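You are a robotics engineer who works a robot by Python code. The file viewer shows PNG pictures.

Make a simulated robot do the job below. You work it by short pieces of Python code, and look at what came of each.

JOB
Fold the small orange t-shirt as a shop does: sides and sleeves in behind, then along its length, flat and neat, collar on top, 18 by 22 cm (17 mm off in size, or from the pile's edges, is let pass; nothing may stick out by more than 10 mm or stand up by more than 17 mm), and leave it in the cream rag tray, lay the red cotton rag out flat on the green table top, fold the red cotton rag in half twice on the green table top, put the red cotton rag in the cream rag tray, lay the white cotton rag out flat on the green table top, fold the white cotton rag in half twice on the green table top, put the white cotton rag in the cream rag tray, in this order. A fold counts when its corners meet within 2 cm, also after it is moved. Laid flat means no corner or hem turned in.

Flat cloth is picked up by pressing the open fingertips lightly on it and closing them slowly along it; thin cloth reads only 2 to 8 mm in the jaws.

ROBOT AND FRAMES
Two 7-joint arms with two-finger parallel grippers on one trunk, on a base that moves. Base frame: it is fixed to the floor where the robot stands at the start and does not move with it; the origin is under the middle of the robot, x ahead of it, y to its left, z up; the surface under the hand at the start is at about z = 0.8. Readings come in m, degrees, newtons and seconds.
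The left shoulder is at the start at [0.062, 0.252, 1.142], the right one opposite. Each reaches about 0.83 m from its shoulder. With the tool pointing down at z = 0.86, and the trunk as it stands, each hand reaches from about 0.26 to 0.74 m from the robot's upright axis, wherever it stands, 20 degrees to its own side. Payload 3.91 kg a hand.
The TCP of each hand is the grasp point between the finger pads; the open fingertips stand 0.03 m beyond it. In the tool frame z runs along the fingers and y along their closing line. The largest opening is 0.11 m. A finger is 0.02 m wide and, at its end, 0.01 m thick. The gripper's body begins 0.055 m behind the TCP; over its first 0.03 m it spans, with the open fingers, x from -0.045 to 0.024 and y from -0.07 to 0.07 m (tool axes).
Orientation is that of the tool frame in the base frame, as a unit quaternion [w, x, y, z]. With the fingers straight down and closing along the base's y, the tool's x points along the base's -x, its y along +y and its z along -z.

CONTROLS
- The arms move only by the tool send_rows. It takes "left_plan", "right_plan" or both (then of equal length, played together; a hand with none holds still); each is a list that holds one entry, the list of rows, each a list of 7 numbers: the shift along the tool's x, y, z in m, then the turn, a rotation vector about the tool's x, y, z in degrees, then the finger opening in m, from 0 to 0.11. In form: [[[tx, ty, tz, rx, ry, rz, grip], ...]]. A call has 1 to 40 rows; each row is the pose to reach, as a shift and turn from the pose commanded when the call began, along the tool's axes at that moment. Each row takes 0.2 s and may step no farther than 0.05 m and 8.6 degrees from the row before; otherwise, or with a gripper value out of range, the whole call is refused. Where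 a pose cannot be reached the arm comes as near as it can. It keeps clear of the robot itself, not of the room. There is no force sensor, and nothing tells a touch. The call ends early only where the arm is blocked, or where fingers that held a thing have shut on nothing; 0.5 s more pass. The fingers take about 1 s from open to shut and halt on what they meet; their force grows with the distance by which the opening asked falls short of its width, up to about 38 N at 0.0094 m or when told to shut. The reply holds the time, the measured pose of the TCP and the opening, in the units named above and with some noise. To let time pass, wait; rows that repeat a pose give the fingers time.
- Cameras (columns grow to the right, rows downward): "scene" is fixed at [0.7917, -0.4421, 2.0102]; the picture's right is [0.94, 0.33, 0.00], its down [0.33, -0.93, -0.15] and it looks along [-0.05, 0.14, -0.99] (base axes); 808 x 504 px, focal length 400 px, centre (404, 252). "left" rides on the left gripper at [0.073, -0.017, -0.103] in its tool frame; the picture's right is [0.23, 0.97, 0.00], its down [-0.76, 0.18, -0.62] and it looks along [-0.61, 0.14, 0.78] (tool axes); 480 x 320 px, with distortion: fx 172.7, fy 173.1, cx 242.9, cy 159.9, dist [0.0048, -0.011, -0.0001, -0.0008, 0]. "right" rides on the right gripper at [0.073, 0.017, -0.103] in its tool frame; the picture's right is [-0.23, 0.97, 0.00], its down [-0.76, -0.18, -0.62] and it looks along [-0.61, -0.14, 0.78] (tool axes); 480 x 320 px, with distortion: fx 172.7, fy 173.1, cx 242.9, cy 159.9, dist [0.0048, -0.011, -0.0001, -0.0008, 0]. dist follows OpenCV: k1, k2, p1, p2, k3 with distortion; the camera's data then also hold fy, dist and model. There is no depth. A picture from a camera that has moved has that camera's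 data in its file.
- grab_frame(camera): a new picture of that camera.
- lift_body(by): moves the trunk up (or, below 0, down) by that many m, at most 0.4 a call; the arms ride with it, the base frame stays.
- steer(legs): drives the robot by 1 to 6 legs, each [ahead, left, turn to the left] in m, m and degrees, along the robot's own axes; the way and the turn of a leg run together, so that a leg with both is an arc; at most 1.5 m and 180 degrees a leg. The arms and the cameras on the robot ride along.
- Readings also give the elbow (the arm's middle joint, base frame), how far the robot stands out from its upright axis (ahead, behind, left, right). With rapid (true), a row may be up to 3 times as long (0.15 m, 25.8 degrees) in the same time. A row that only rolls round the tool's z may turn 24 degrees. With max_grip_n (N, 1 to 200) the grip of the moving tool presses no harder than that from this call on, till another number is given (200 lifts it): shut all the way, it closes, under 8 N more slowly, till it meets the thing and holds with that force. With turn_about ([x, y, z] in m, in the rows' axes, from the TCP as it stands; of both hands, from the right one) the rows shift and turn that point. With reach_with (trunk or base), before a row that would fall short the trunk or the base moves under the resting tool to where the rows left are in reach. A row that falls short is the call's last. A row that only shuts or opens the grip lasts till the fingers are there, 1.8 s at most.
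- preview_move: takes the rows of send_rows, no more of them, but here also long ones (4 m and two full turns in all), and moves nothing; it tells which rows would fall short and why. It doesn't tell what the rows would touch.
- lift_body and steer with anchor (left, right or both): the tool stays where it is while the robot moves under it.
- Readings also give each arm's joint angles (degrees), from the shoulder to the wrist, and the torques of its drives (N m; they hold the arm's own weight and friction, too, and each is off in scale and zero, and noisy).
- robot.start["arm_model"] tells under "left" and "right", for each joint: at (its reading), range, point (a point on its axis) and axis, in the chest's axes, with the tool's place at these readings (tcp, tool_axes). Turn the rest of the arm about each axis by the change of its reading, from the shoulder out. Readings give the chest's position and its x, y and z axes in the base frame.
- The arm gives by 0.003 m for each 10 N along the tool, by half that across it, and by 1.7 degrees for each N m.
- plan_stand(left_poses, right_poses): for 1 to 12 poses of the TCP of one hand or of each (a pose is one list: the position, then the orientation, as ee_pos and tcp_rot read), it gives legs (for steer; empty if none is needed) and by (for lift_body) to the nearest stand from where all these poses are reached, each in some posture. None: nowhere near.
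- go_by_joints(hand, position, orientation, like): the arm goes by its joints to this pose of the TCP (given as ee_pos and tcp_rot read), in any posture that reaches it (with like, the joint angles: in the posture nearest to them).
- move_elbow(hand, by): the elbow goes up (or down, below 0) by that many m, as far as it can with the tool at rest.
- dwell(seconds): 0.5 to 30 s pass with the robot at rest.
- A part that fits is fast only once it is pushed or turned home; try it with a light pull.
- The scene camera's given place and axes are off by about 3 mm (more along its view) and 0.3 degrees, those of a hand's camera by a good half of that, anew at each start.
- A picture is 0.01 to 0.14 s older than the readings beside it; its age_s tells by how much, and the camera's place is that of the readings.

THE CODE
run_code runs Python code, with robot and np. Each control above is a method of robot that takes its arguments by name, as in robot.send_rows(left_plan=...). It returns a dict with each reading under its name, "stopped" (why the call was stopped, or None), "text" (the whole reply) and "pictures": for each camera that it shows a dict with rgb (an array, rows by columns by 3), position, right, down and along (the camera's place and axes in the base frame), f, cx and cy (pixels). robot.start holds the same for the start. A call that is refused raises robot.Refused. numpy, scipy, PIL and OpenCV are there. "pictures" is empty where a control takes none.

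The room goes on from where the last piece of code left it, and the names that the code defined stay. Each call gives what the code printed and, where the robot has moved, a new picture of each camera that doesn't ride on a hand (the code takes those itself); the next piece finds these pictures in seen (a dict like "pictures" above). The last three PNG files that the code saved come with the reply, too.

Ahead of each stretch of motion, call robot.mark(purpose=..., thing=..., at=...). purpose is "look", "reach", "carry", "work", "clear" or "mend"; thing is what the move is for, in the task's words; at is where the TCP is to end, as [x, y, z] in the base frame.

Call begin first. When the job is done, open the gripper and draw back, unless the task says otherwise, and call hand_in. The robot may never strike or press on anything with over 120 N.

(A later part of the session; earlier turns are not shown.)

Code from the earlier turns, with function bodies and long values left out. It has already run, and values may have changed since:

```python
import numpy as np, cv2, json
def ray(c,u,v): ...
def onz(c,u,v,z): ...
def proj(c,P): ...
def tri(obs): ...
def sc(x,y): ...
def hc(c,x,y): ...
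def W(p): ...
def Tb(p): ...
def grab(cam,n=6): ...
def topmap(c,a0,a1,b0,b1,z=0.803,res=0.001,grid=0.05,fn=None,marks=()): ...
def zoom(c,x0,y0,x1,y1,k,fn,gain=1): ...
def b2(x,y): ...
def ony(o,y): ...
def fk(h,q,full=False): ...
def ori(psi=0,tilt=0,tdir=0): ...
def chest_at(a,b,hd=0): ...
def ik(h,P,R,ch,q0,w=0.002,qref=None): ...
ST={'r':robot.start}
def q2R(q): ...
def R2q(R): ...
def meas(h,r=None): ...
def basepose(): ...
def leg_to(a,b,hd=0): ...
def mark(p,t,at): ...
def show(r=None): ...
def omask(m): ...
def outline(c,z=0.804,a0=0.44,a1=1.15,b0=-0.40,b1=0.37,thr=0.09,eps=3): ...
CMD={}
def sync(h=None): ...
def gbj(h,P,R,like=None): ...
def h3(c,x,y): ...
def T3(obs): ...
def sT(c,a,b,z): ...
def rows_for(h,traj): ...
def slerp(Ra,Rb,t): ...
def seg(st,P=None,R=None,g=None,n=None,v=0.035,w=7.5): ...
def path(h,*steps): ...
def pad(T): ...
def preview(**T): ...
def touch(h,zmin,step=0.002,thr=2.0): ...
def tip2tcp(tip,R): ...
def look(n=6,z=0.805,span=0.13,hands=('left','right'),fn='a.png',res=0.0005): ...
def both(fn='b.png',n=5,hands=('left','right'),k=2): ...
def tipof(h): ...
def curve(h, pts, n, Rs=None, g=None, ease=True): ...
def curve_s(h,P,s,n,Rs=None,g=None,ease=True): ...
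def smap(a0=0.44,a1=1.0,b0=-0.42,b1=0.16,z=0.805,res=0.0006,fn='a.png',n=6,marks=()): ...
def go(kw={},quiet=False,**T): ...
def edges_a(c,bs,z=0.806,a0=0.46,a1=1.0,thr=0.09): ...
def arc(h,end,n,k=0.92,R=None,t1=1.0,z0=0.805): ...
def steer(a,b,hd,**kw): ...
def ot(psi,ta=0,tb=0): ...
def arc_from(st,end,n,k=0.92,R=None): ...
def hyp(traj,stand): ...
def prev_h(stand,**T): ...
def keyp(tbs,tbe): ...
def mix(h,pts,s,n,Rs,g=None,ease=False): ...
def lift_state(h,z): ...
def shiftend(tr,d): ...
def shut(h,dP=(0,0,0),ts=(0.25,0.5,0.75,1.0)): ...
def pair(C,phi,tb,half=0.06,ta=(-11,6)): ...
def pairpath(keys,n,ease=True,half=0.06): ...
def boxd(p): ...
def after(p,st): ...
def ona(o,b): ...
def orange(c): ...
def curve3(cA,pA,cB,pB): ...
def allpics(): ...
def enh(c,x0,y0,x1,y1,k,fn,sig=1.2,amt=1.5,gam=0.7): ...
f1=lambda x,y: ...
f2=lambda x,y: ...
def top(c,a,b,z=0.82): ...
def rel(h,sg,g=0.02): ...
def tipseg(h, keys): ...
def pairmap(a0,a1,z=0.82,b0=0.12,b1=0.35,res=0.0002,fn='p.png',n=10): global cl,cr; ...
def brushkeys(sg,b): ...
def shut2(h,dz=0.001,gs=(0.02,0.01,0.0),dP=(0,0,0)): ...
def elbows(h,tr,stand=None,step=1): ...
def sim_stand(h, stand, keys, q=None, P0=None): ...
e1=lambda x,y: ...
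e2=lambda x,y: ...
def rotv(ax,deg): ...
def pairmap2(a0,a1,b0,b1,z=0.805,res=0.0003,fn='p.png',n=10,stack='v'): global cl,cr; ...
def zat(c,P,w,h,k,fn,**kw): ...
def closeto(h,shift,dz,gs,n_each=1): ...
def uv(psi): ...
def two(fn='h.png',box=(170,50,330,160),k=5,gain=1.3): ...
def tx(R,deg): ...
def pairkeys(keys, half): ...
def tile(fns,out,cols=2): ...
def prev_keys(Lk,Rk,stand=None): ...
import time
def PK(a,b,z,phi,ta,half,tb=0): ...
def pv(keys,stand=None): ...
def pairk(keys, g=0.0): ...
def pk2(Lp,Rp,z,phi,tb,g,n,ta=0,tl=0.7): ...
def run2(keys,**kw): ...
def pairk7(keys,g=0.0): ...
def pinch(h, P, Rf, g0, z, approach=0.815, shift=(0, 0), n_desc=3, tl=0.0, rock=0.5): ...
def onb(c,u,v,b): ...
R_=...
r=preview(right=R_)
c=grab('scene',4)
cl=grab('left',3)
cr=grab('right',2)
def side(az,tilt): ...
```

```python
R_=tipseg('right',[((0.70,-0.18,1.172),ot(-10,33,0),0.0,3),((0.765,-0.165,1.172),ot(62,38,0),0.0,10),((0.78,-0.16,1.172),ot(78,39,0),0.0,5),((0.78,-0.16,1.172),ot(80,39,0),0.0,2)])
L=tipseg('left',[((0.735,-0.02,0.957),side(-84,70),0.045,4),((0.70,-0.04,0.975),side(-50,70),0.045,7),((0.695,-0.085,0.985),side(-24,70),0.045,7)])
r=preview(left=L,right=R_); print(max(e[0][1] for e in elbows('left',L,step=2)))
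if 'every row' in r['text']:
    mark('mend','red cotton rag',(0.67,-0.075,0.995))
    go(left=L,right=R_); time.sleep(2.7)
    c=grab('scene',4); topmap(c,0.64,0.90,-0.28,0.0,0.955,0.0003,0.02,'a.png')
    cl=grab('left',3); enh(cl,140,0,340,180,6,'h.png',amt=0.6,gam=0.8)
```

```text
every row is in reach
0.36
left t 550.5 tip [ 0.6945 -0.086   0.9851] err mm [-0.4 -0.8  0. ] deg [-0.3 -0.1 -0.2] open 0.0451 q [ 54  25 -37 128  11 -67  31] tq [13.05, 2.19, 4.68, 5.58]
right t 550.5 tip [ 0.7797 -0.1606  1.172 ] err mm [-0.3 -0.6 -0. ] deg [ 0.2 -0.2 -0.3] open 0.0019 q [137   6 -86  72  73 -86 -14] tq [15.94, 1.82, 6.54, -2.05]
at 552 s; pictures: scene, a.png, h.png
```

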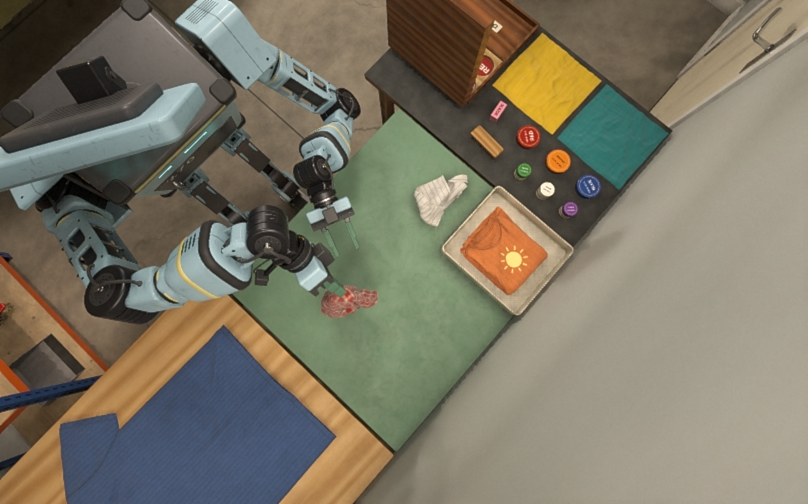

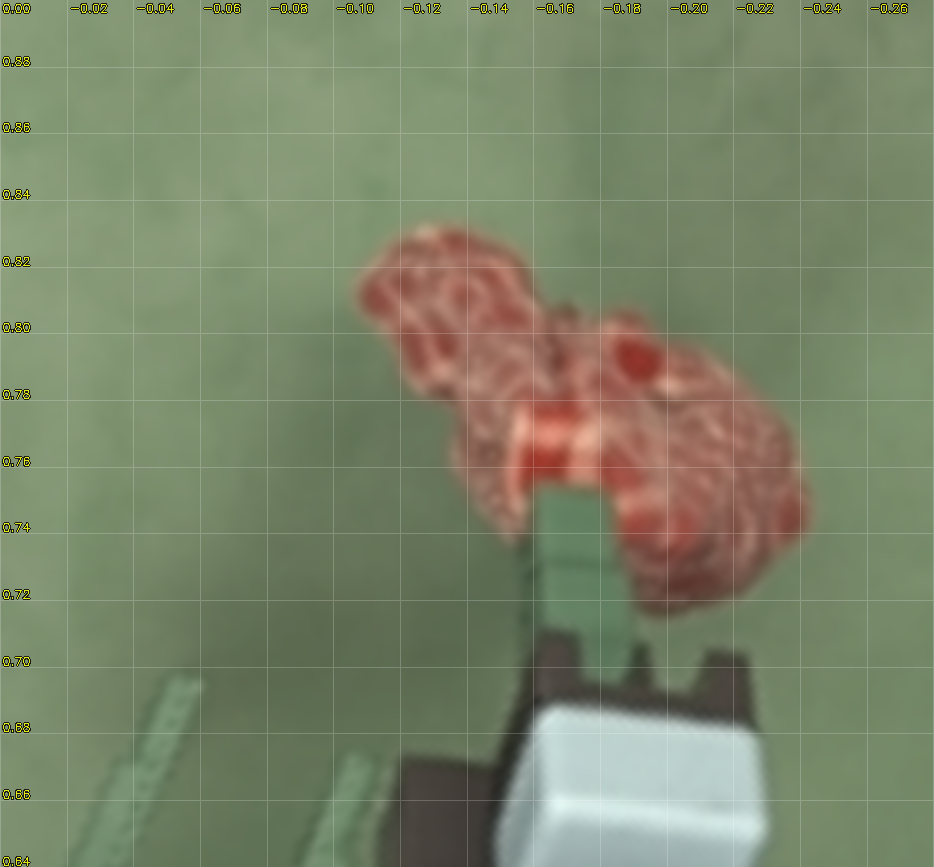

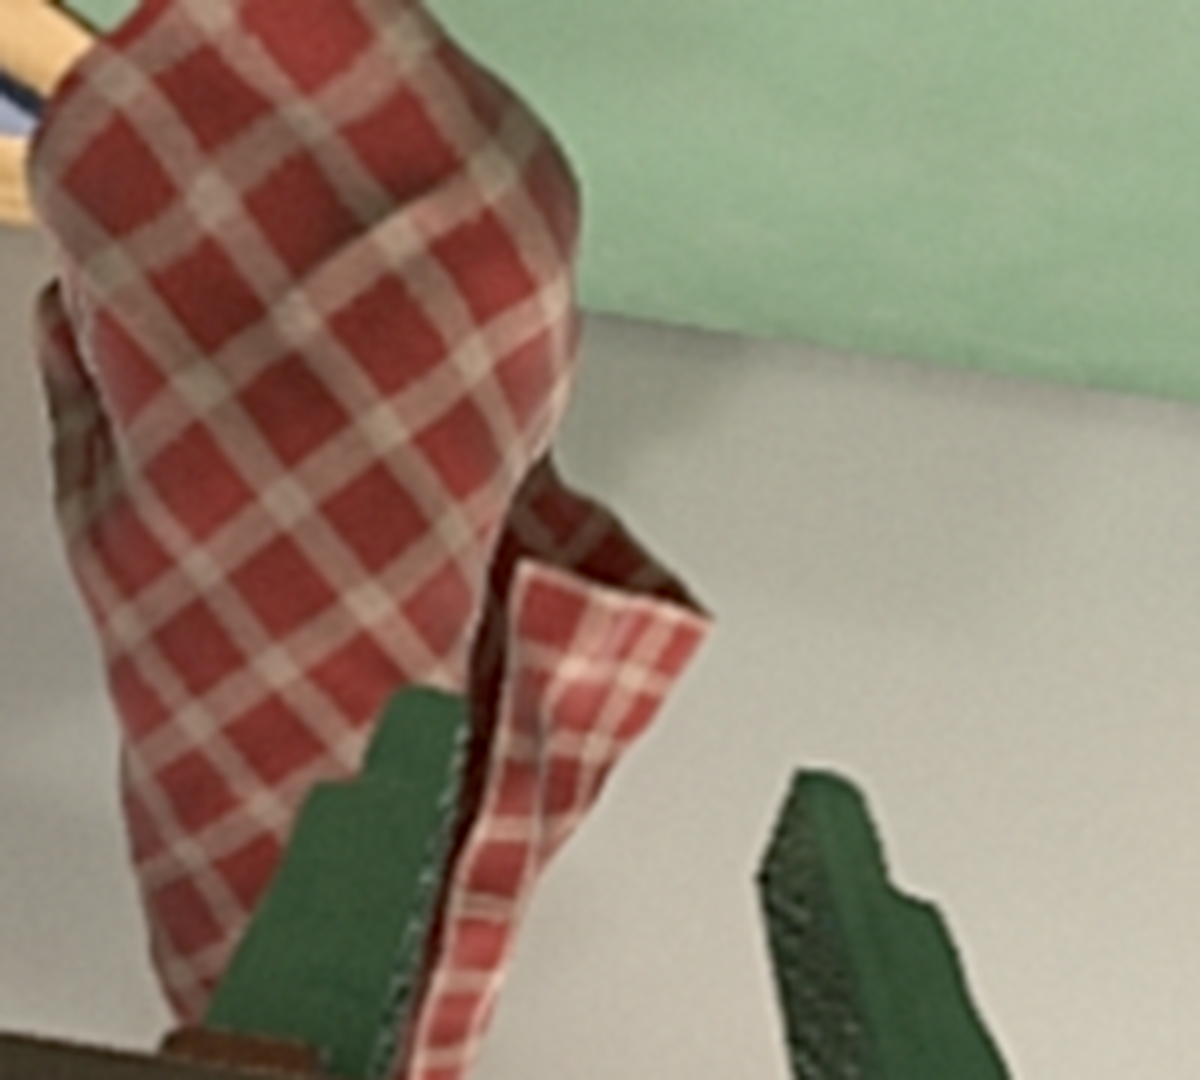

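```python
def ona(c,u,v,a):
    o,d=ray(c,u,v); o=Tb(o); d=Tb(d); return o+d*(a-o[0])/d[0]
cl=grab('left',3); c=grab('scene',6)
enh(cl,200,70,280,150,10,'l2.png',amt=0.6,gam=0.8); topmap(c,0.74,0.85,-0.19,-0.08,0.955,0.00014,0.01,'r2.png'); tile(['l2.png','r2.png'],'h.png')
for nm,(x,y) in(('A',(522,562)),('P1',(712,618)),('hem+2',(505,740)),('lobe',(490,580))):
    print(nm,[ona(cl,140+(x+.5)/6-.5,(y+.5)/6-.5,a).round(3).tolist() for a in(0.775,0.785,0.80,0.815)])
show()
```

```text
A [[0.775, -0.146, 0.954], [0.785, -0.15, 0.954], [0.8, -0.157, 0.954], [0.815, -0.165, 0.953]]
P1 [[0.775, -0.1, 0.957], [0.785, -0.103, 0.957], [0.8, -0.107, 0.956], [0.815, -0.111, 0.956]]
hem+2 [[0.775, -0.142, 0.993], [0.785, -0.146, 0.995], [0.8, -0.153, 0.997], [0.815, -0.16, 0.999]]
lobe [[0.775, -0.153, 0.96], [0.785, -0.158, 0.96], [0.8, -0.165, 0.959], [0.815, -0.173, 0.959]]
t 550.5 stopped None base [ 0.135 -0.167  0.2  ] chest [ 0.175 -0.167  1.155]
  left [ 0.6688 -0.0744  0.9953] z [ 0.86 -0.39 -0.34] x [-0.31  0.14 -0.94] open 0.0451 q [54.5, 25.1, -36.7, 127.8, 10.6, -67.2, 30.7] elb [0.36 0.21 0.89]
  right [ 0.7608 -0.1606  1.1953] z [ 0.63 -0.   -0.78] x [-0.14 -0.98 -0.11] open 0.0019 q [137.1, 6.5, -86.3, 72.1, 72.6, -86.2, -14.0] elb [ 0.5  -0.43  1.27]
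at 552 s; pictures: h.png
```

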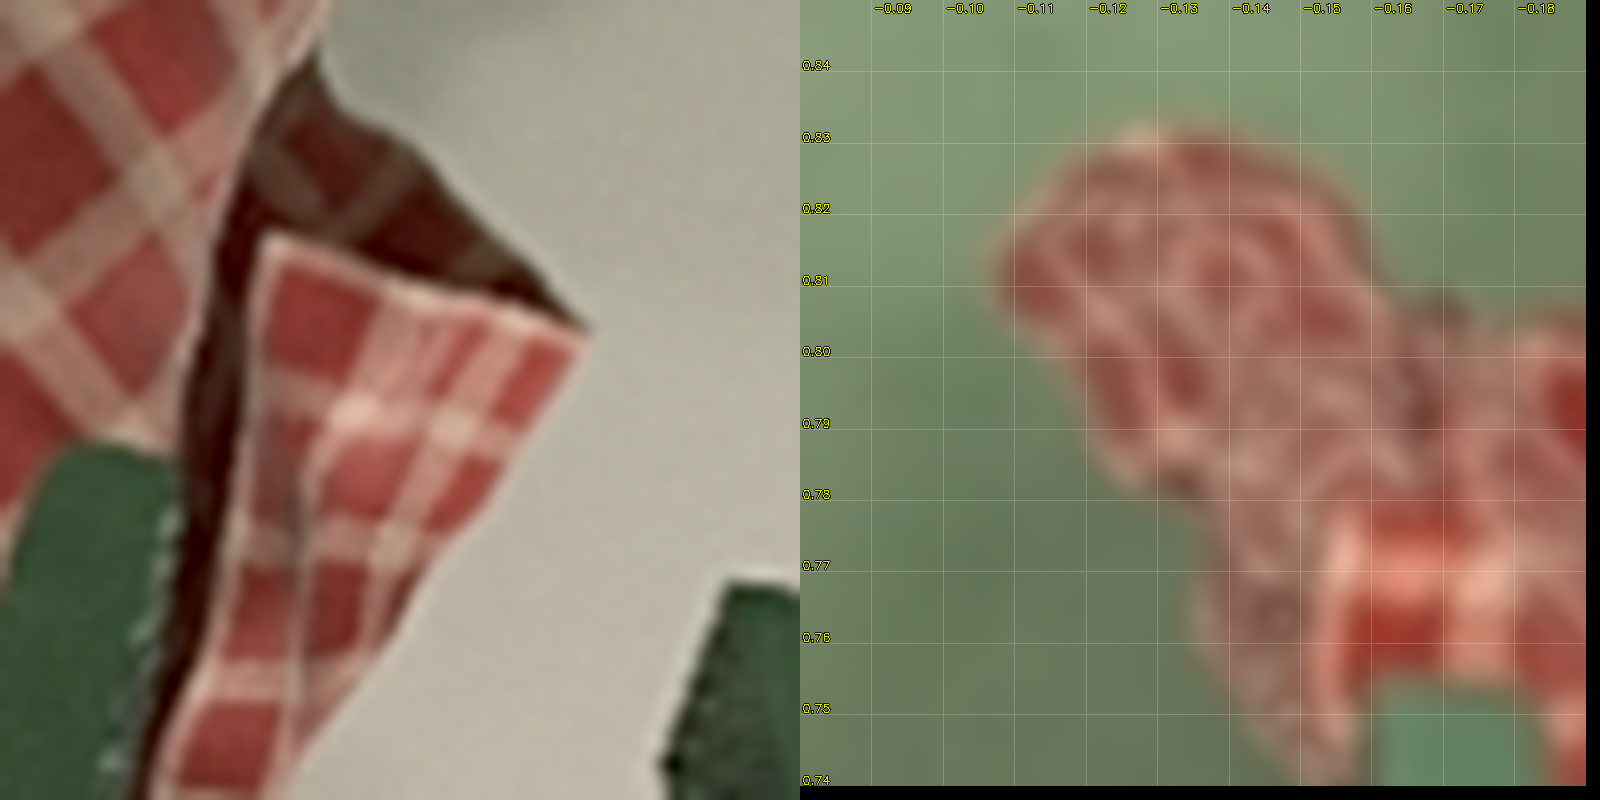

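```python
A_=np.array([0.783,-0.150,0.954])
for az,tl in((10,70),(18,70),(18,60),(25,70),(18,80)):
    Rl=side(az,tl); z=Rl[:,2]
    L=tipseg('left',[(A_-0.06*z+[0,0.012,0.012],Rl,0.03,8),(A_+0.018*z+[0,0.01,0.012],Rl,0.03,4)])
    print(az,tl,end=' '); preview(left=L); print('   ',elbows('left',L,step=6)[-1])
```

```text
10 70 every row is in reach
    ([0.43, 0.05, 0.9], 0, [67, -2, -46, 92, -29, -81, 53])
18 70 every row is in reach
    ([0.43, 0.03, 0.91], 0, [69, -6, -48, 87, -35, -87, 59])
18 60 every row is in reach
    ([0.45, 0.03, 0.93], 0, [72, -7, -45, 86, -25, -93, 55])
25 70 every row is in reach
    ([0.44, 0.01, 0.93], 0, [71, -9, -48, 81, -38, -91, 63])
18 80 every row is in reach
    ([0.42, 0.04, 0.9], 0, [66, -5, -50, 86, -45, -81, 64])
at 552 s; pictures: scene
```

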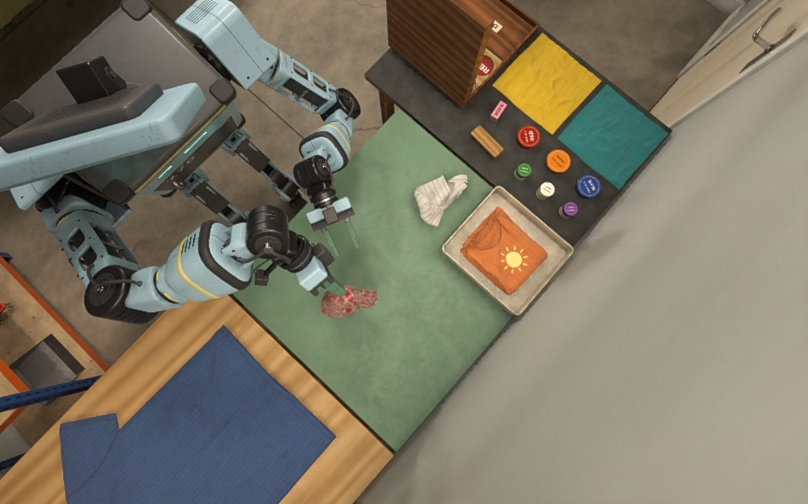

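```python
Rl=side(18,70); z=Rl[:,2]
L=tipseg('left',[((0.70,-0.125,0.987),side(-3,70),0.038,4),(A_-0.065*z+[-0.003,0.012,0.012],Rl,0.034,5)])
print([e[0] for e in elbows('left',L,step=2)])
cl0=cl
go(left=L); show()
c=grab('scene',6); cl=grab('left',4)
enh(cl,150,10,330,170,5,'l2.png',amt=0.6,gam=0.8); topmap(c,0.70,0.85,-0.25,-0.08,0.955,0.00019,0.01,'r2.png'); tile(['l2.png','r2.png'],'h.png')
```

```text
[[0.37, 0.18, 0.87], [0.38, 0.13, 0.87], [0.39, 0.08, 0.87], [0.4, 0.05, 0.88], [0.41, 0.01, 0.9], [0.41, 0.01, 0.9]]
left t 554.6 tip [ 0.721  -0.158   0.9885] err mm [-0.9 -1.2  0.3] deg [-0.2  0.1  0.4] open 0.0331 q [ 63 -10 -50  99 -42 -97  53] tq [14.61, -5.02, 2.56, 6.61]
t 554.6 stopped None base [ 0.135 -0.167  0.2  ] chest [ 0.175 -0.167  1.155]
  left [ 0.6942 -0.1668  0.9988] z [ 0.89  0.29 -0.34] x [-0.33 -0.11 -0.94] open 0.0331 q [62.6, -9.6, -50.2, 99.4, -41.9, -96.9, 52.8] elb [0.4  0.01 0.9 ]
  right [ 0.7606 -0.1603  1.1955] z [ 0.63 -0.   -0.78] x [-0.14 -0.98 -0.11] open 0.0019 q [137.2, 6.5, -86.3, 72.1, 72.6, -86.2, -14.0] elb [ 0.5  -0.43  1.27]
at 555 s; pictures: scene, h.png
```

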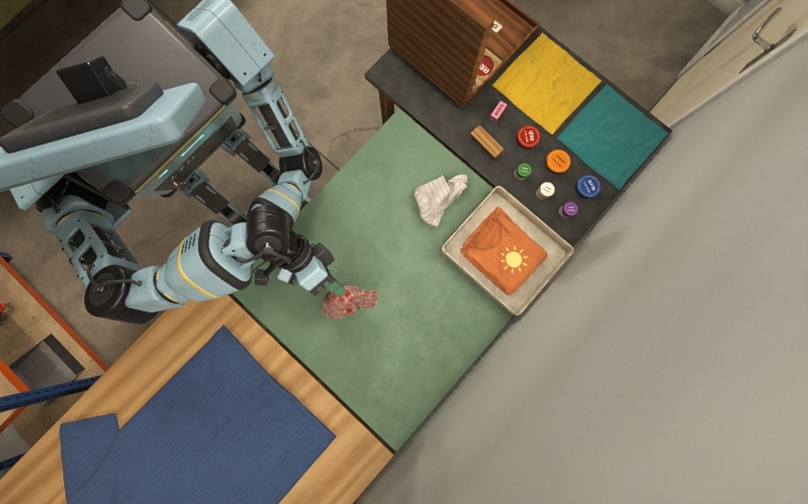

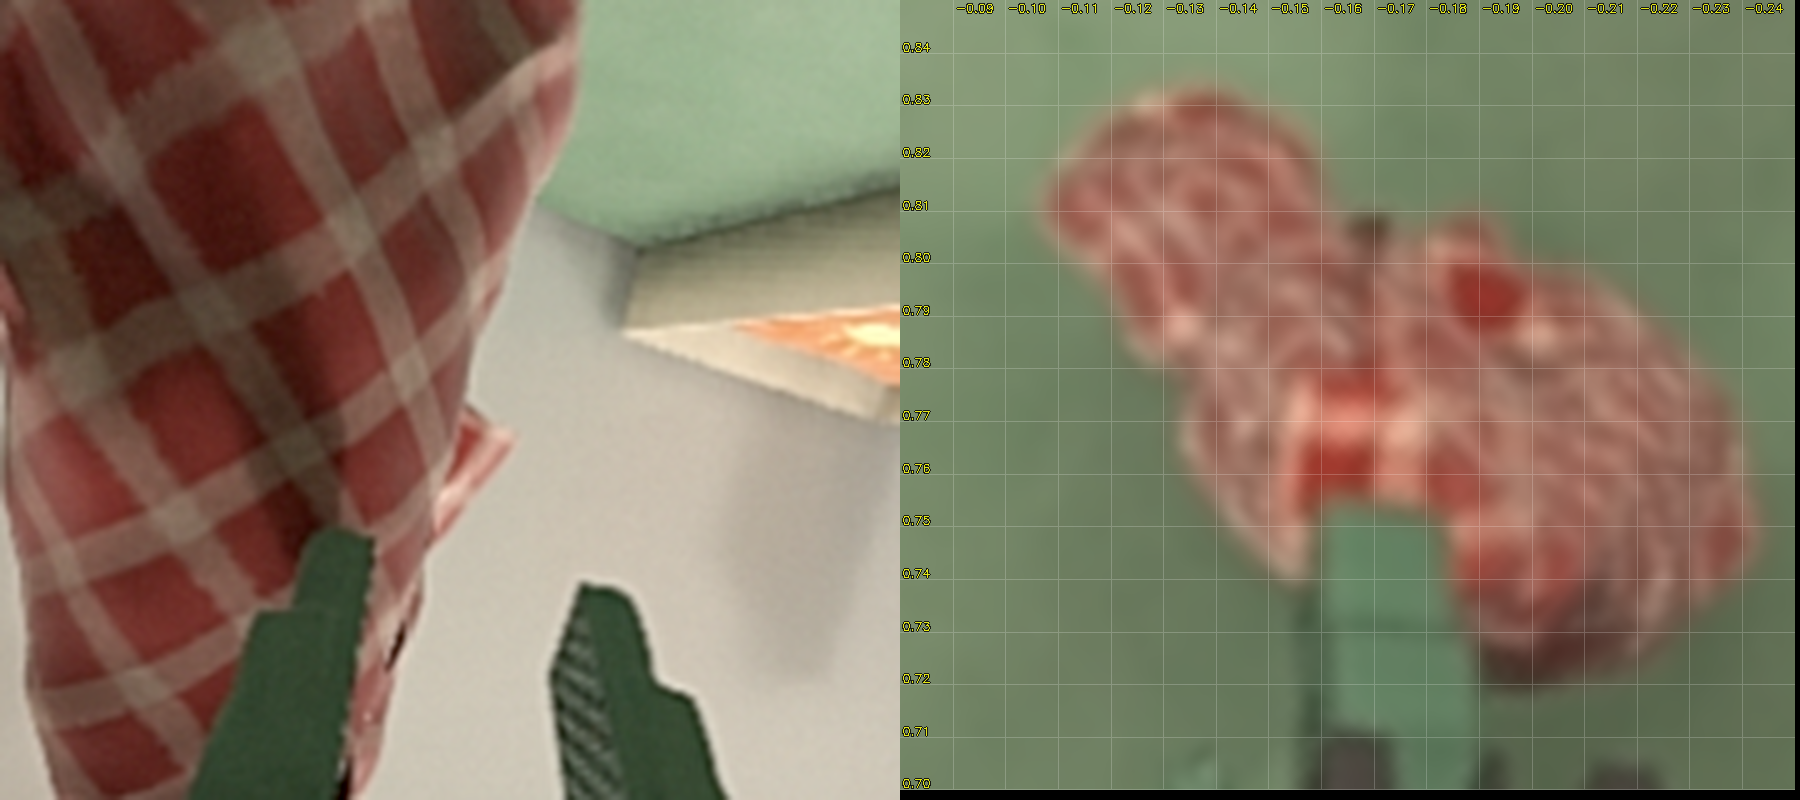

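```python
L=tipseg('left',[((0.69,-0.13,0.99),side(0,70),0.035,4),((0.665,-0.10,0.985),side(-18,68),0.035,4)])
R_=tipseg('right',[((0.79,-0.16,1.18),ot(75,40,0),0.0,3),((0.81,-0.16,1.205),ot(5,44,0),0.0,10),((0.812,-0.16,1.21),ot(-15,44,0),0.0,5),((0.812,-0.16,1.21),ot(-18,44,0),0.0,2)])
r=preview(left=L,right=R_); print([e[0] for e in elbows('left',L,step=2)])
if 'every row' in r['text']:
    mark('mend','red cotton rag',(0.64,-0.09,0.995))
    go(left=L,right=R_); time.sleep(2.7)
    c=grab('scene',4); cl=grab('left',3)
    enh(cl,120,0,340,190,4,'l2.png',amt=0.6,gam=0.8); topmap(c,0.66,0.92,-0.28,-0.02,0.955,0.0003,0.02,'r2.png'); tile(['l2.png','r2.png'],'h.png')
```

```text
every row is in reach
[[0.4, 0.03, 0.88], [0.39, 0.06, 0.87], [0.38, 0.11, 0.86], [0.37, 0.15, 0.86], [0.36, 0.17, 0.87]]
left t 559.0 tip [ 0.6643 -0.1006  0.9855] err mm [-0.8 -0.7  0.4] deg [ 0.1 -0.2  0.2] open 0.0331 q [ 52  18 -40 133  -1 -80  33] tq [12.36, 0.47, 3.51, 5.5]
right t 559.0 tip [ 0.8113 -0.1603  1.2101] err mm [-0.8 -0.4  0. ] deg [-0.1 -0.1  0.1] open 0.0019 q [134   3 -77  63  61 -88  76] tq [15.87, 2.93, 6.7, -1.49]
at 559 s; pictures: scene, h.png
```

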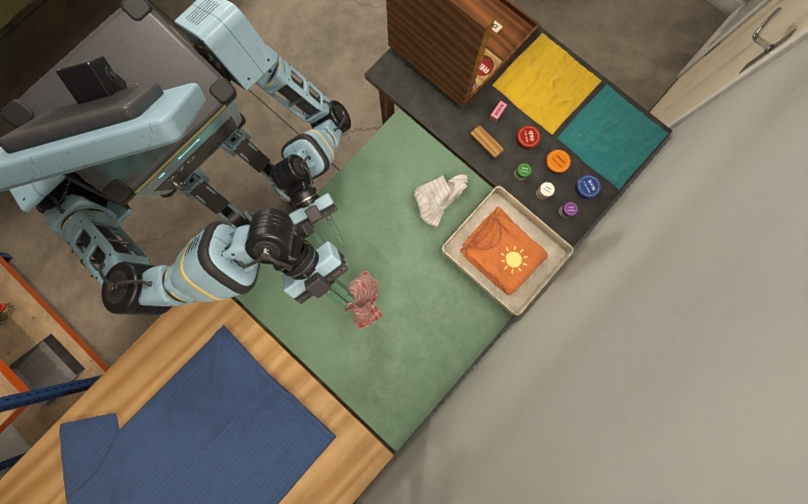

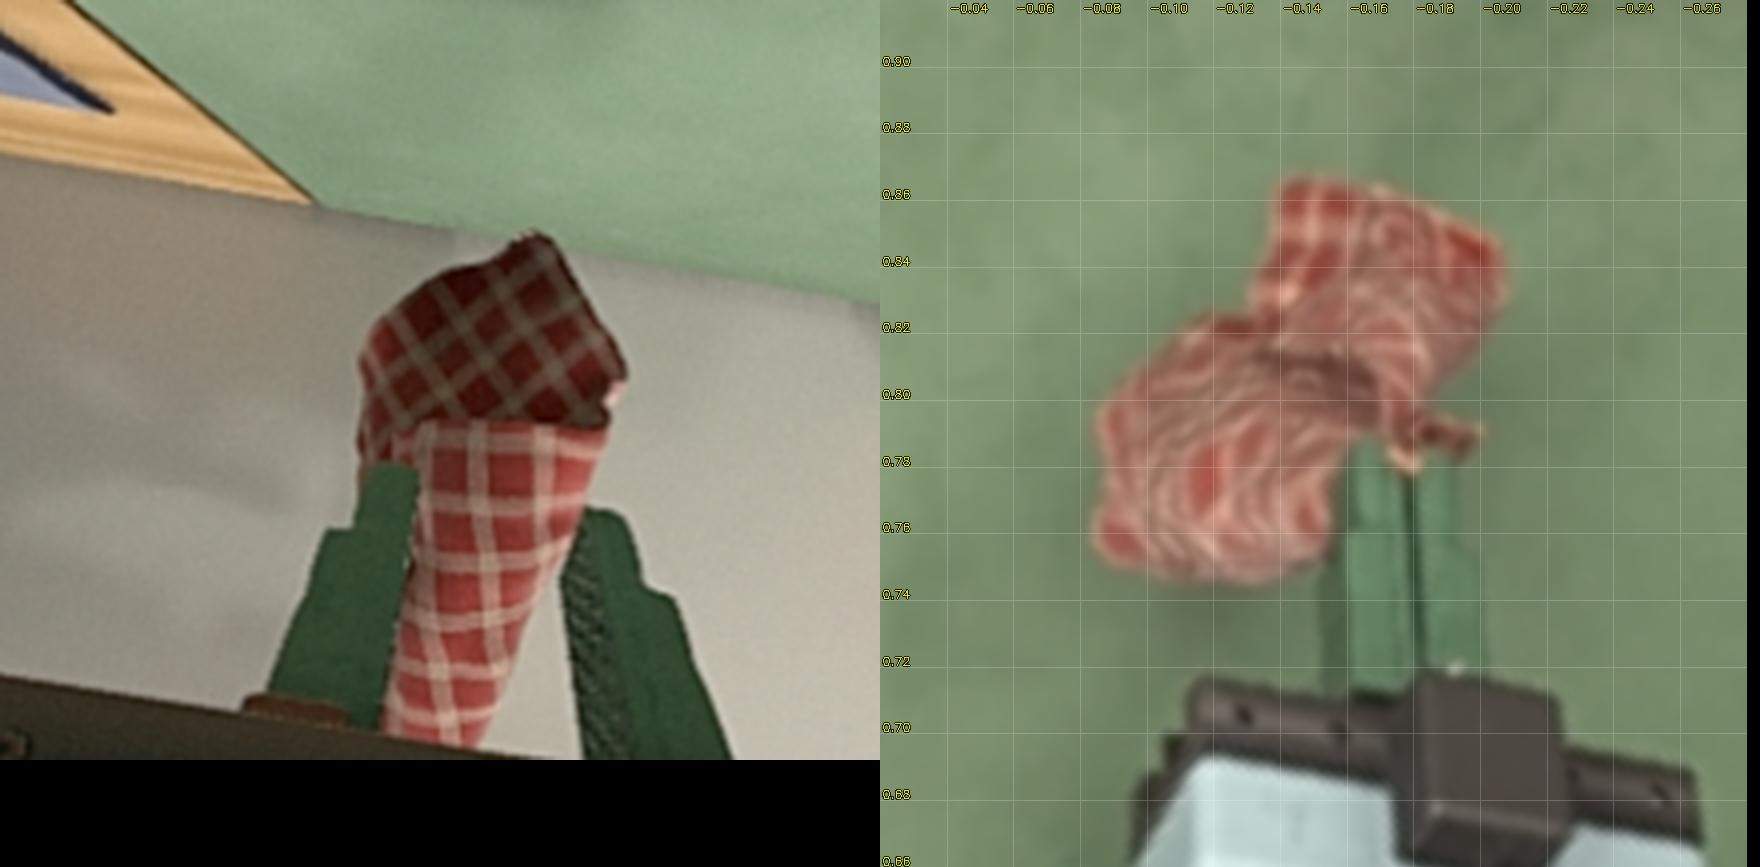

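```python
cl=grab('left',8); c=grab('scene',8); cr=grab('right',4)
enh(cl,195,50,295,190,8,'l2.png',amt=0.7,gam=0.7); topmap(c,0.72,0.89,-0.22,-0.06,0.99,0.00016,0.01,'r2.png'); tile(['l2.png','r2.png'],'h.png')
enh(cr,100,0,400,220,4,'b.png',amt=0.6,gam=0.8)
for nm,(x,y) in(('C?',(400,432)),('bend',(608,428)),('B',(535,232)),('far',(627,380))):
    print(nm,[ona(cl,120+(x+.5)/4-.5,(y+.5)/4-.5,a).round(3).tolist() for a in(0.75,0.77,0.79,0.82)])
```

```text
C? [[0.75, -0.157, 0.972], [0.77, -0.165, 0.972], [0.79, -0.172, 0.972], [0.82, -0.183, 0.973]]
bend [[0.75, -0.088, 0.956], [0.77, -0.09, 0.955], [0.79, -0.091, 0.954], [0.82, -0.093, 0.953]]
B [[0.75, -0.125, 0.904], [0.77, -0.129, 0.899], [0.79, -0.134, 0.893], [0.82, -0.141, 0.885]]
far [[0.75, -0.086, 0.941], [0.77, -0.087, 0.939], [0.79, -0.089, 0.936], [0.82, -0.09, 0.933]]
at 559 s; pictures: h.png, b.png
```

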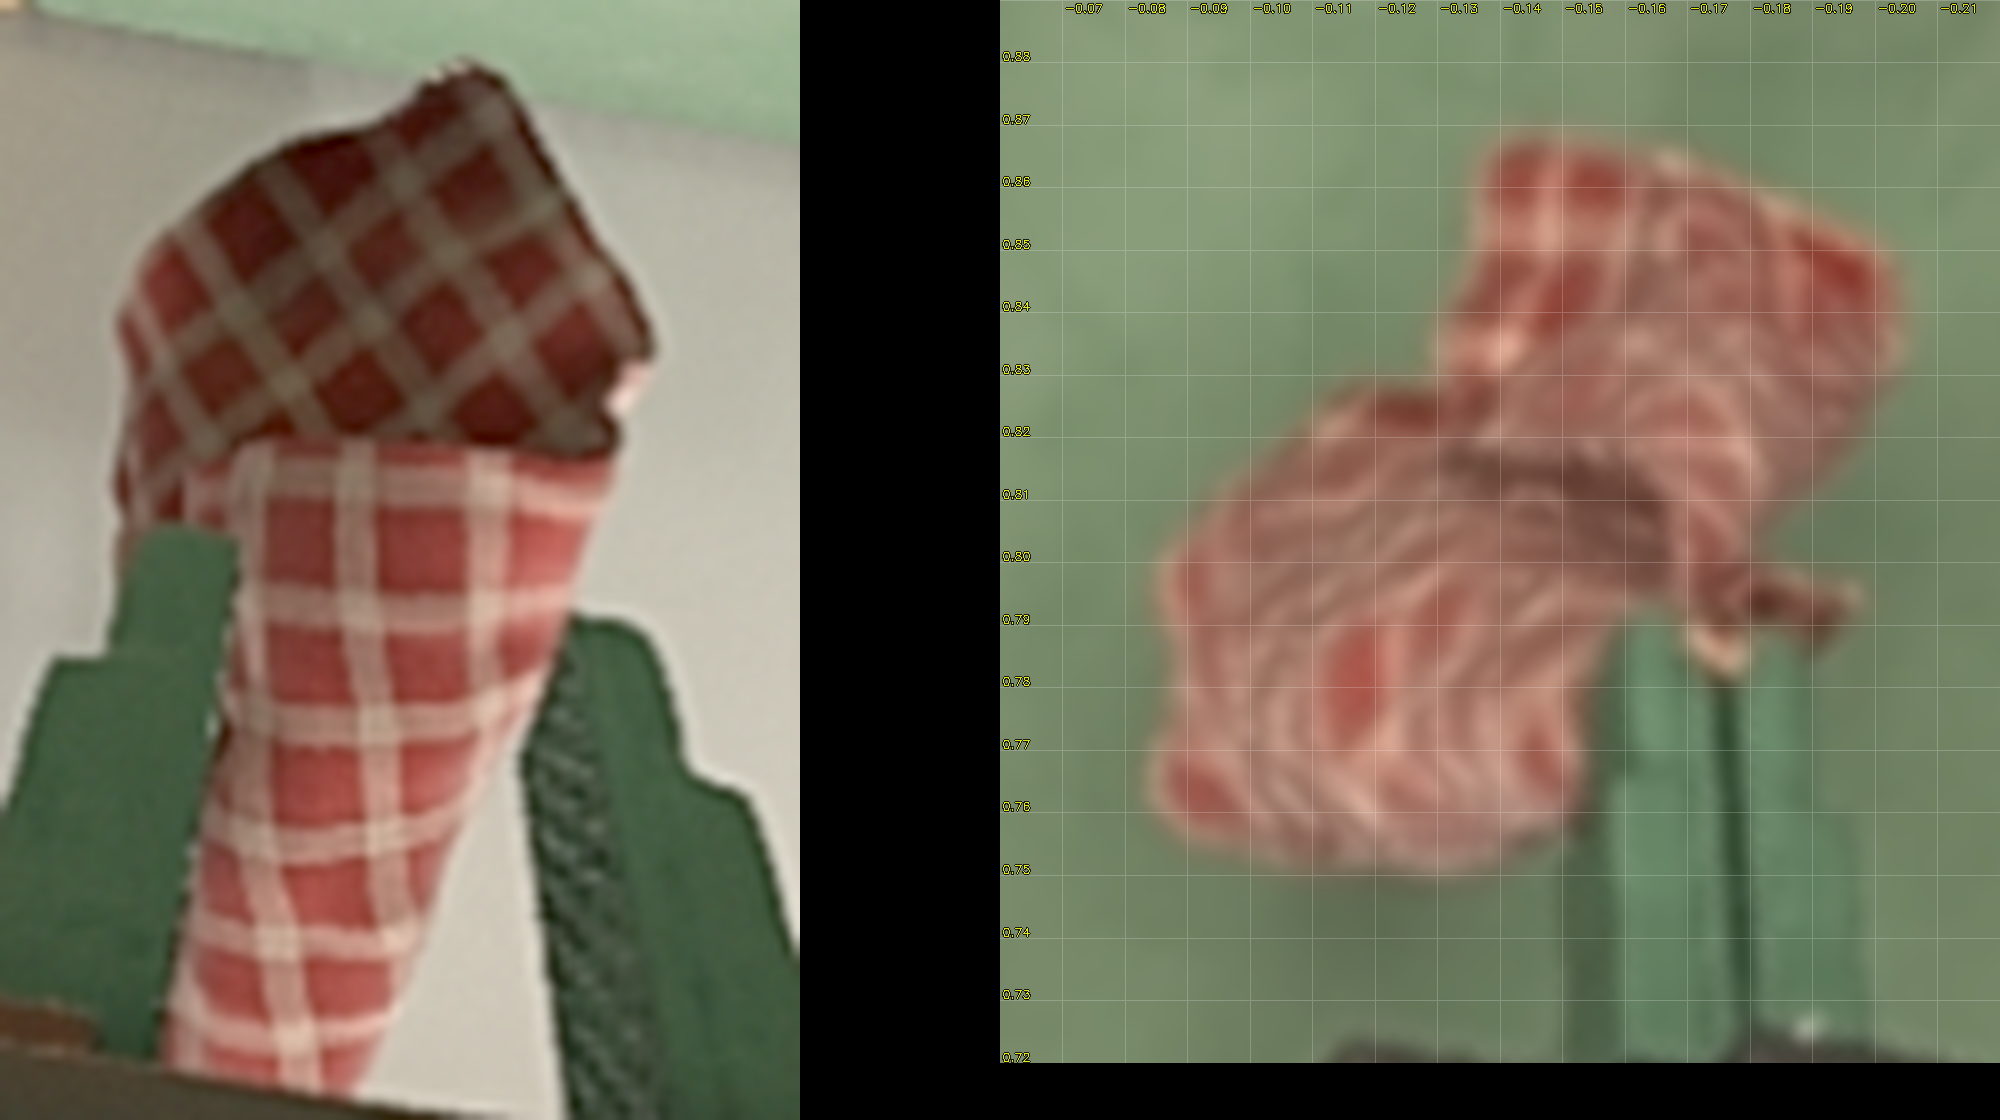

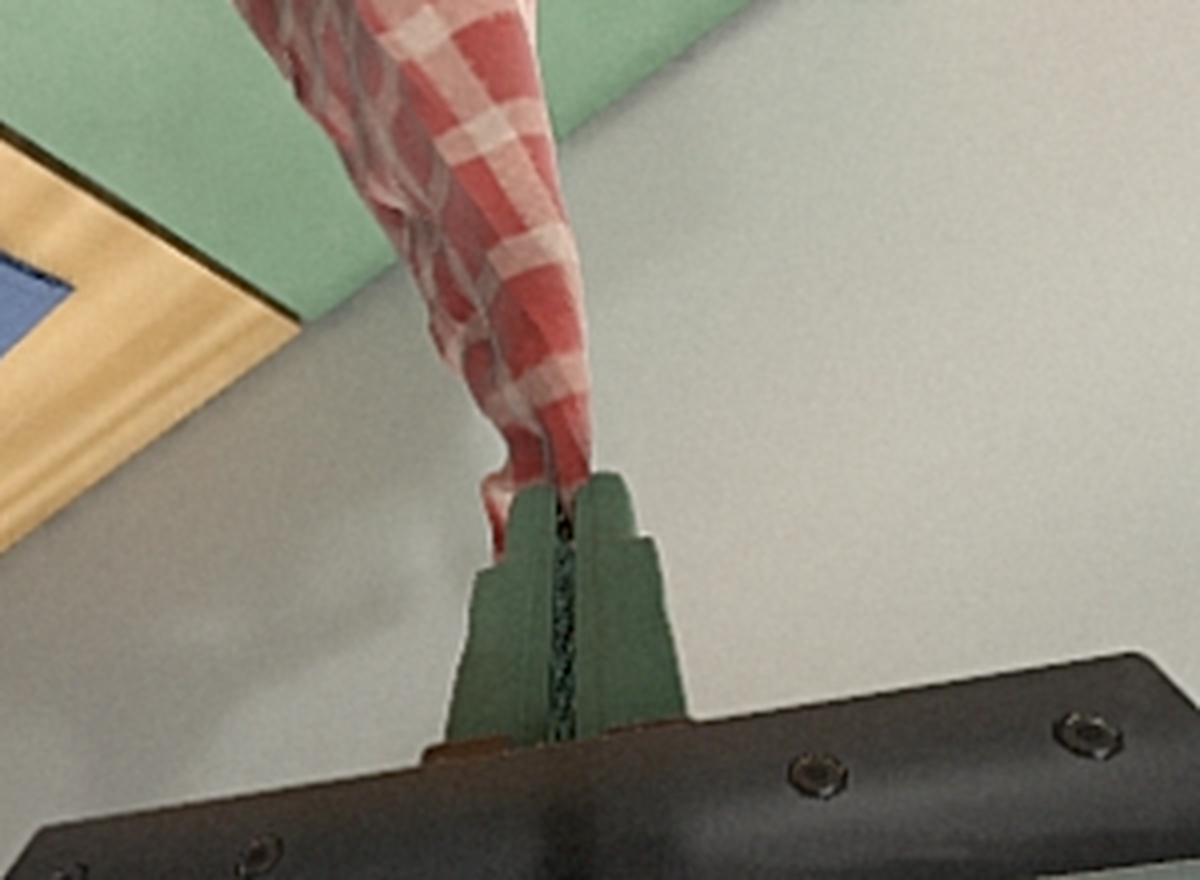

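```python
X_=np.array([0.759,-0.091,0.967]); Rl=side(-45,72); z=Rl[:,2]
mark('mend','red cotton rag',X_-0.01*z)
L=tipseg('left',[((0.70,-0.06,0.985),side(-36,70),0.042,4),(X_-0.03*z,Rl,0.044,3),(X_+0.016*z,Rl,0.044,3)])
L+=[[L[-1][0]+z*0.0015*(i+1),Rl,g] for i,g in enumerate([0.036,0.028,0.02,0.012,0.0,0.0])]; L.append(L[-1])
r=preview(left=L); print([e[0] for e in elbows('left',L,step=4)])
if 'every row' in r['text']:
    go(left=L)
    c=grab('scene',4); cl=grab('left',3)
    enh(cl,140,0,340,190,4,'l2.png',amt=0.6,gam=0.8); topmap(c,0.66,0.92,-0.28,-0.02,0.97,0.0003,0.02,'r2.png'); tile(['l2.png','r2.png'],'h.png')
```

```text
every row is in reach
[[0.36, 0.19, 0.87], [0.36, 0.26, 0.91], [0.39, 0.24, 0.92], [0.4, 0.23, 0.92], [0.4, 0.22, 0.92], [0.4, 0.22, 0.92]]
left t 563.0 tip [ 0.7754 -0.1085  0.9591] err mm [-0.4 -0.6 -0.2] deg [-0.2  0.  -0. ] open 0.018 q [ 66  29 -41 101  50 -40  -1] tq [16.68, 3.04, 6.32, 5.91]
at 563 s; pictures: scene, h.png
```

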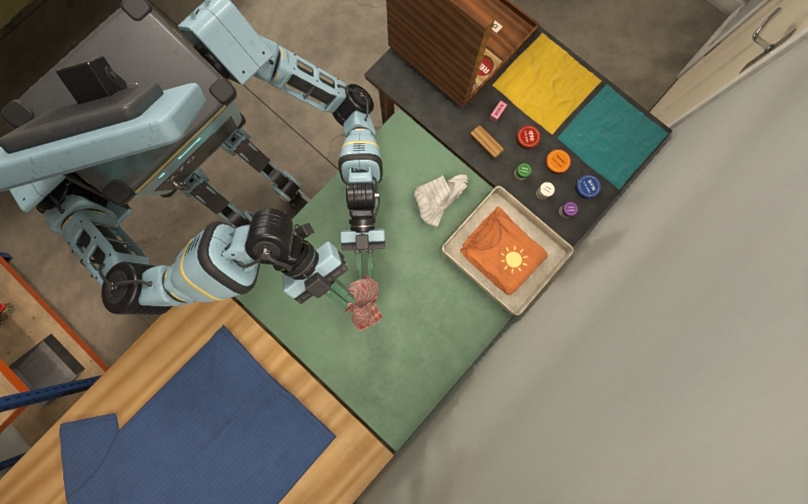

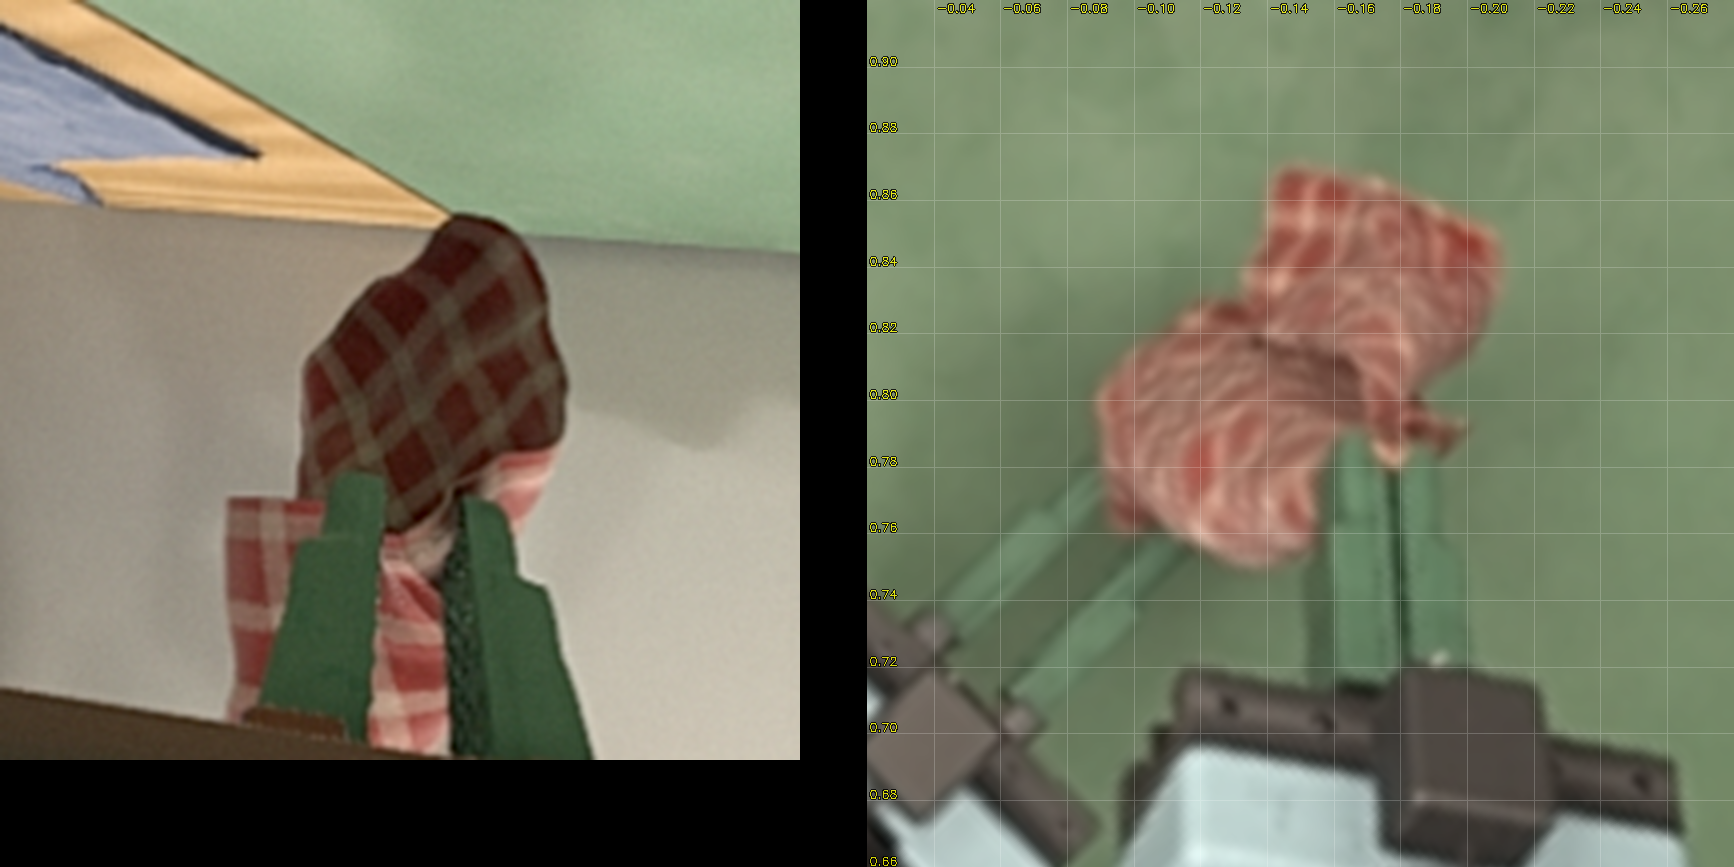

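```python
go(kw=dict(max_grip_n=25),left=[CMD['left']])
print(ST['r']['left_opening'],ST['r']['right_opening'])
cl=grab('left',3); enh(cl,170,40,320,190,6,'h.png',amt=0.6,gam=0.8)
```

```text
left t 564.9 tip [ 0.7754 -0.1085  0.9591] err mm [-0.4 -0.6 -0.2] deg [-0.2 -0.1 -0.2] open 0.0022 q [ 66  29 -41 101  50 -40  -1] tq [17.14, 2.44, 6.3, 5.68]
0.0022 0.0019
at 565 s; pictures: scene, h.png
```

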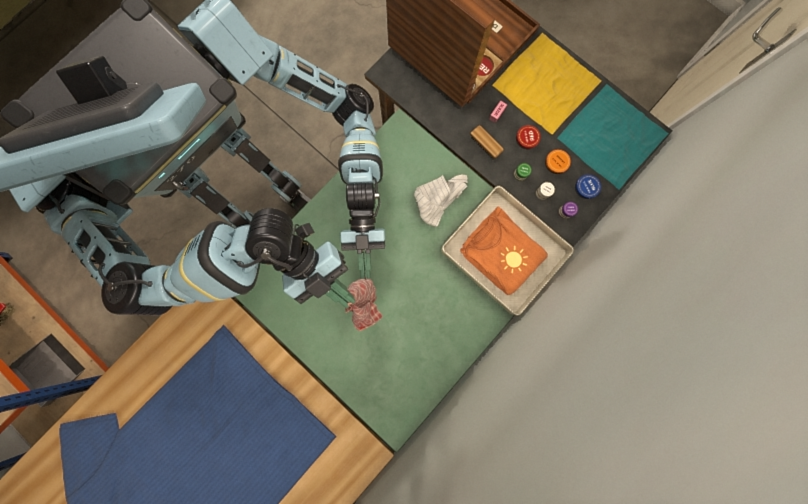

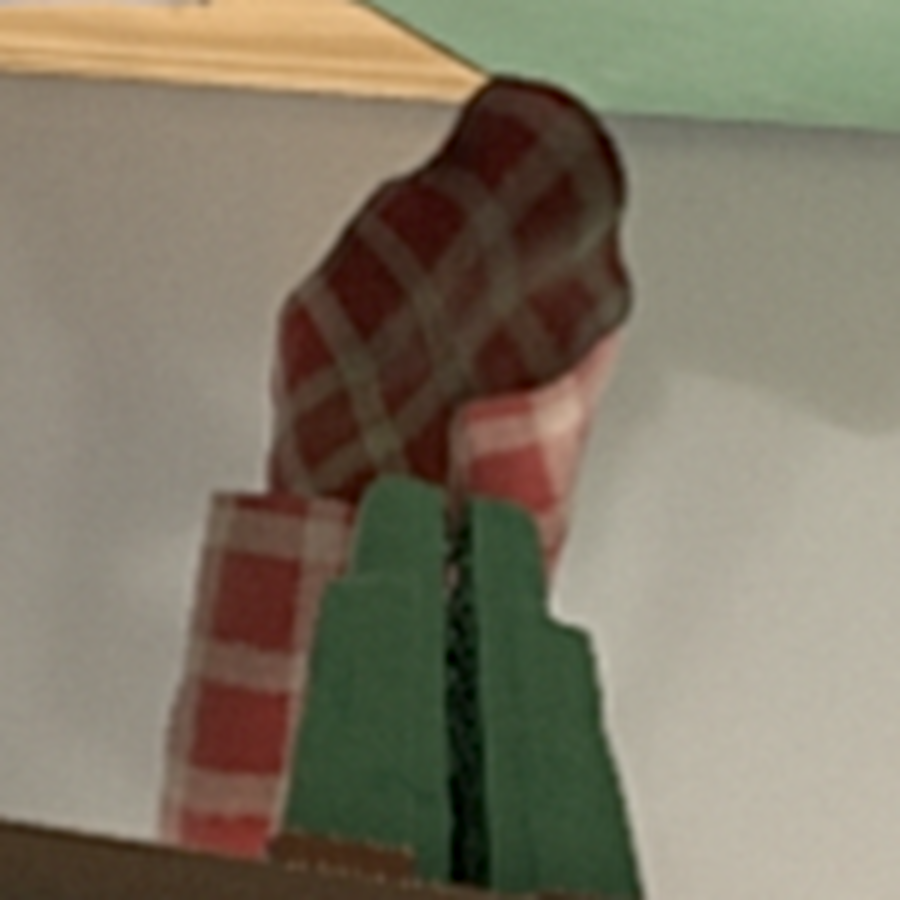

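```python
tl=tipof('left'); tr_=tipof('right'); d0=tl-tr_; print(np.linalg.norm(d0))
def spread(tl,tr_,C1,d1,RL1,RR1,n,mind=None,gl=0.0,gr=0.0):
    C0=(tl+tr_)/2; d0=tl-tr_; u0=d0/np.linalg.norm(d0); u1=np.array(d1)/np.linalg.norm(d1); om=np.arccos(np.clip(u0@u1,-1,1))
    L=[];R_=[]
    for i in range(1,n+1):
        t=i/n; s=t*t*(3-2*t)*0.5+t*0.5
        u=(np.sin((1-s)*om)*u0+np.sin(s*om)*u1)/np.sin(om); ln=np.linalg.norm(d0)*(1-s)+np.linalg.norm(d1)*s-(mind or 0)*np.sin(np.pi*s)
        C=C0*(1-s)+np.array(C1)*s; Ra=slerp(CMD['left'][1],RL1,s); Rb=slerp(CMD['right'][1],RR1,s)
        L.append([tip2tcp(C+u*ln/2,Ra),Ra,gl]); R_.append([tip2tcp(C-u*ln/2,Rb),Rb,gr])
    return L,R_
L,R_=spread(tl,tr_,(0.79,-0.15,1.11),(0,0.248,0),ot(-90,28,0),ot(-75,28,0),16,mind=0.012)
r=preview(left=L,right=R_)
for e in elbows('left',L,step=3): print(e)
for e in elbows('right',R_,step=5): print(e)
```

```text
0.25864322059291533
every row is in reach
([0.41, 0.24, 0.94], 0, [68, 30, -41, 102, 51, -43, -1])
([0.43, 0.25, 0.97], 0, [76, 33, -44, 102, 56, -54, -7])
([0.46, 0.25, 1.02], 0, [88, 34, -47, 99, 61, -69, -16])
([0.49, 0.24, 1.08], 0, [100, 31, -52, 93, 63, -84, -25])
([0.51, 0.21, 1.13], 0, [111, 26, -58, 86, 63, -95, -34])
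([0.51, 0.19, 1.16], 0, [117, 22, -62, 80, 62, -101, -41])
([0.51, 0.19, 1.16], 0, [117, 22, -62, 80, 62, -101, -41])
([0.51, -0.41, 1.25], 0, [134, 4, -76, 64, 62, -90, 78])
([0.52, -0.45, 1.24], 0, [131, 10, -74, 70, 63, -94, 93])
([0.52, -0.48, 1.21], 0, [126, 16, -71, 75, 65, -97, 113])
([0.52, -0.5, 1.18], 0, [121, 19, -68, 78, 66, -98, 128])
([0.52, -0.5, 1.18], 0, [121, 19, -68, 78, 66, -98, 128])
at 565 s; pictures: scene
```

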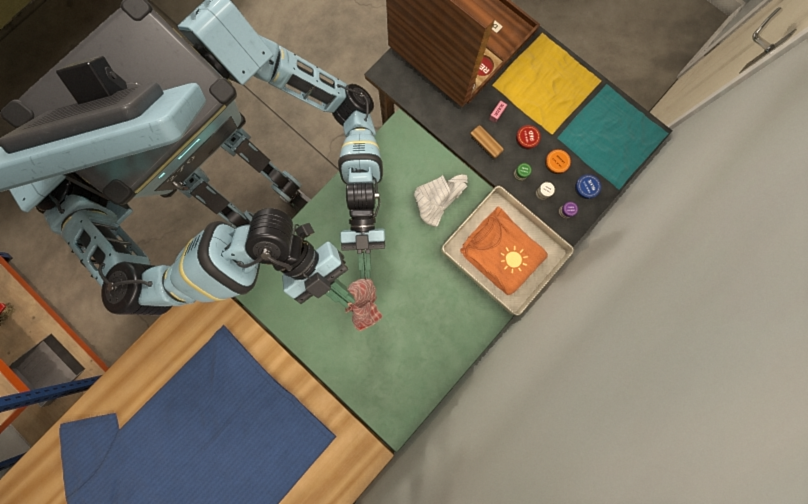

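```python
mark('mend','red cotton rag',(0.776,-0.026,1.136))
go(left=L,right=R_); show(); time.sleep(1.5)
cs=both('b.png',2); c=smap(0.62,0.95,-0.38,0.10,z=0.95,res=0.0005,n=4)
```

```text
left t 568.6 tip [ 0.7893 -0.0266  1.1107] err mm [-0.7 -0.5  0.7] deg [-0.2 -0.   0. ] open 0.0022 q [ 117   22  -63   80   62 -100  -41] tq [21.28, 1.33, 7.33, 1.62]
right t 568.6 tip [ 0.7887 -0.274   1.1102] err mm [-1.2  0.1  0.2] deg [-0.1  0.1 -0. ] open 0.0019 q [121  19 -69  77  66 -97 128] tq [16.77, -0.23, 6.78, -0.29]
t 568.6 stopped None base [ 0.135 -0.167  0.2  ] chest [ 0.175 -0.167  1.156]
  left [ 0.7752 -0.0265  1.1372] z [ 0.47 -0.   -0.88] x [-0.  1. -0.] open 0.0022 q [116.9, 22.2, -62.9, 79.8, 62.4, -99.9, -40.9] elb [0.51 0.19 1.17]
  right [ 0.7747 -0.2739  1.1367] z [ 0.47 -0.   -0.88] x [-0.23  0.97 -0.12] open 0.0019 q [120.8, 19.2, -69.3, 77.4, 65.9, -97.0, 127.9] elb [ 0.51 -0.5   1.19]
at 569 s; pictures: scene, b.png, a.png
```

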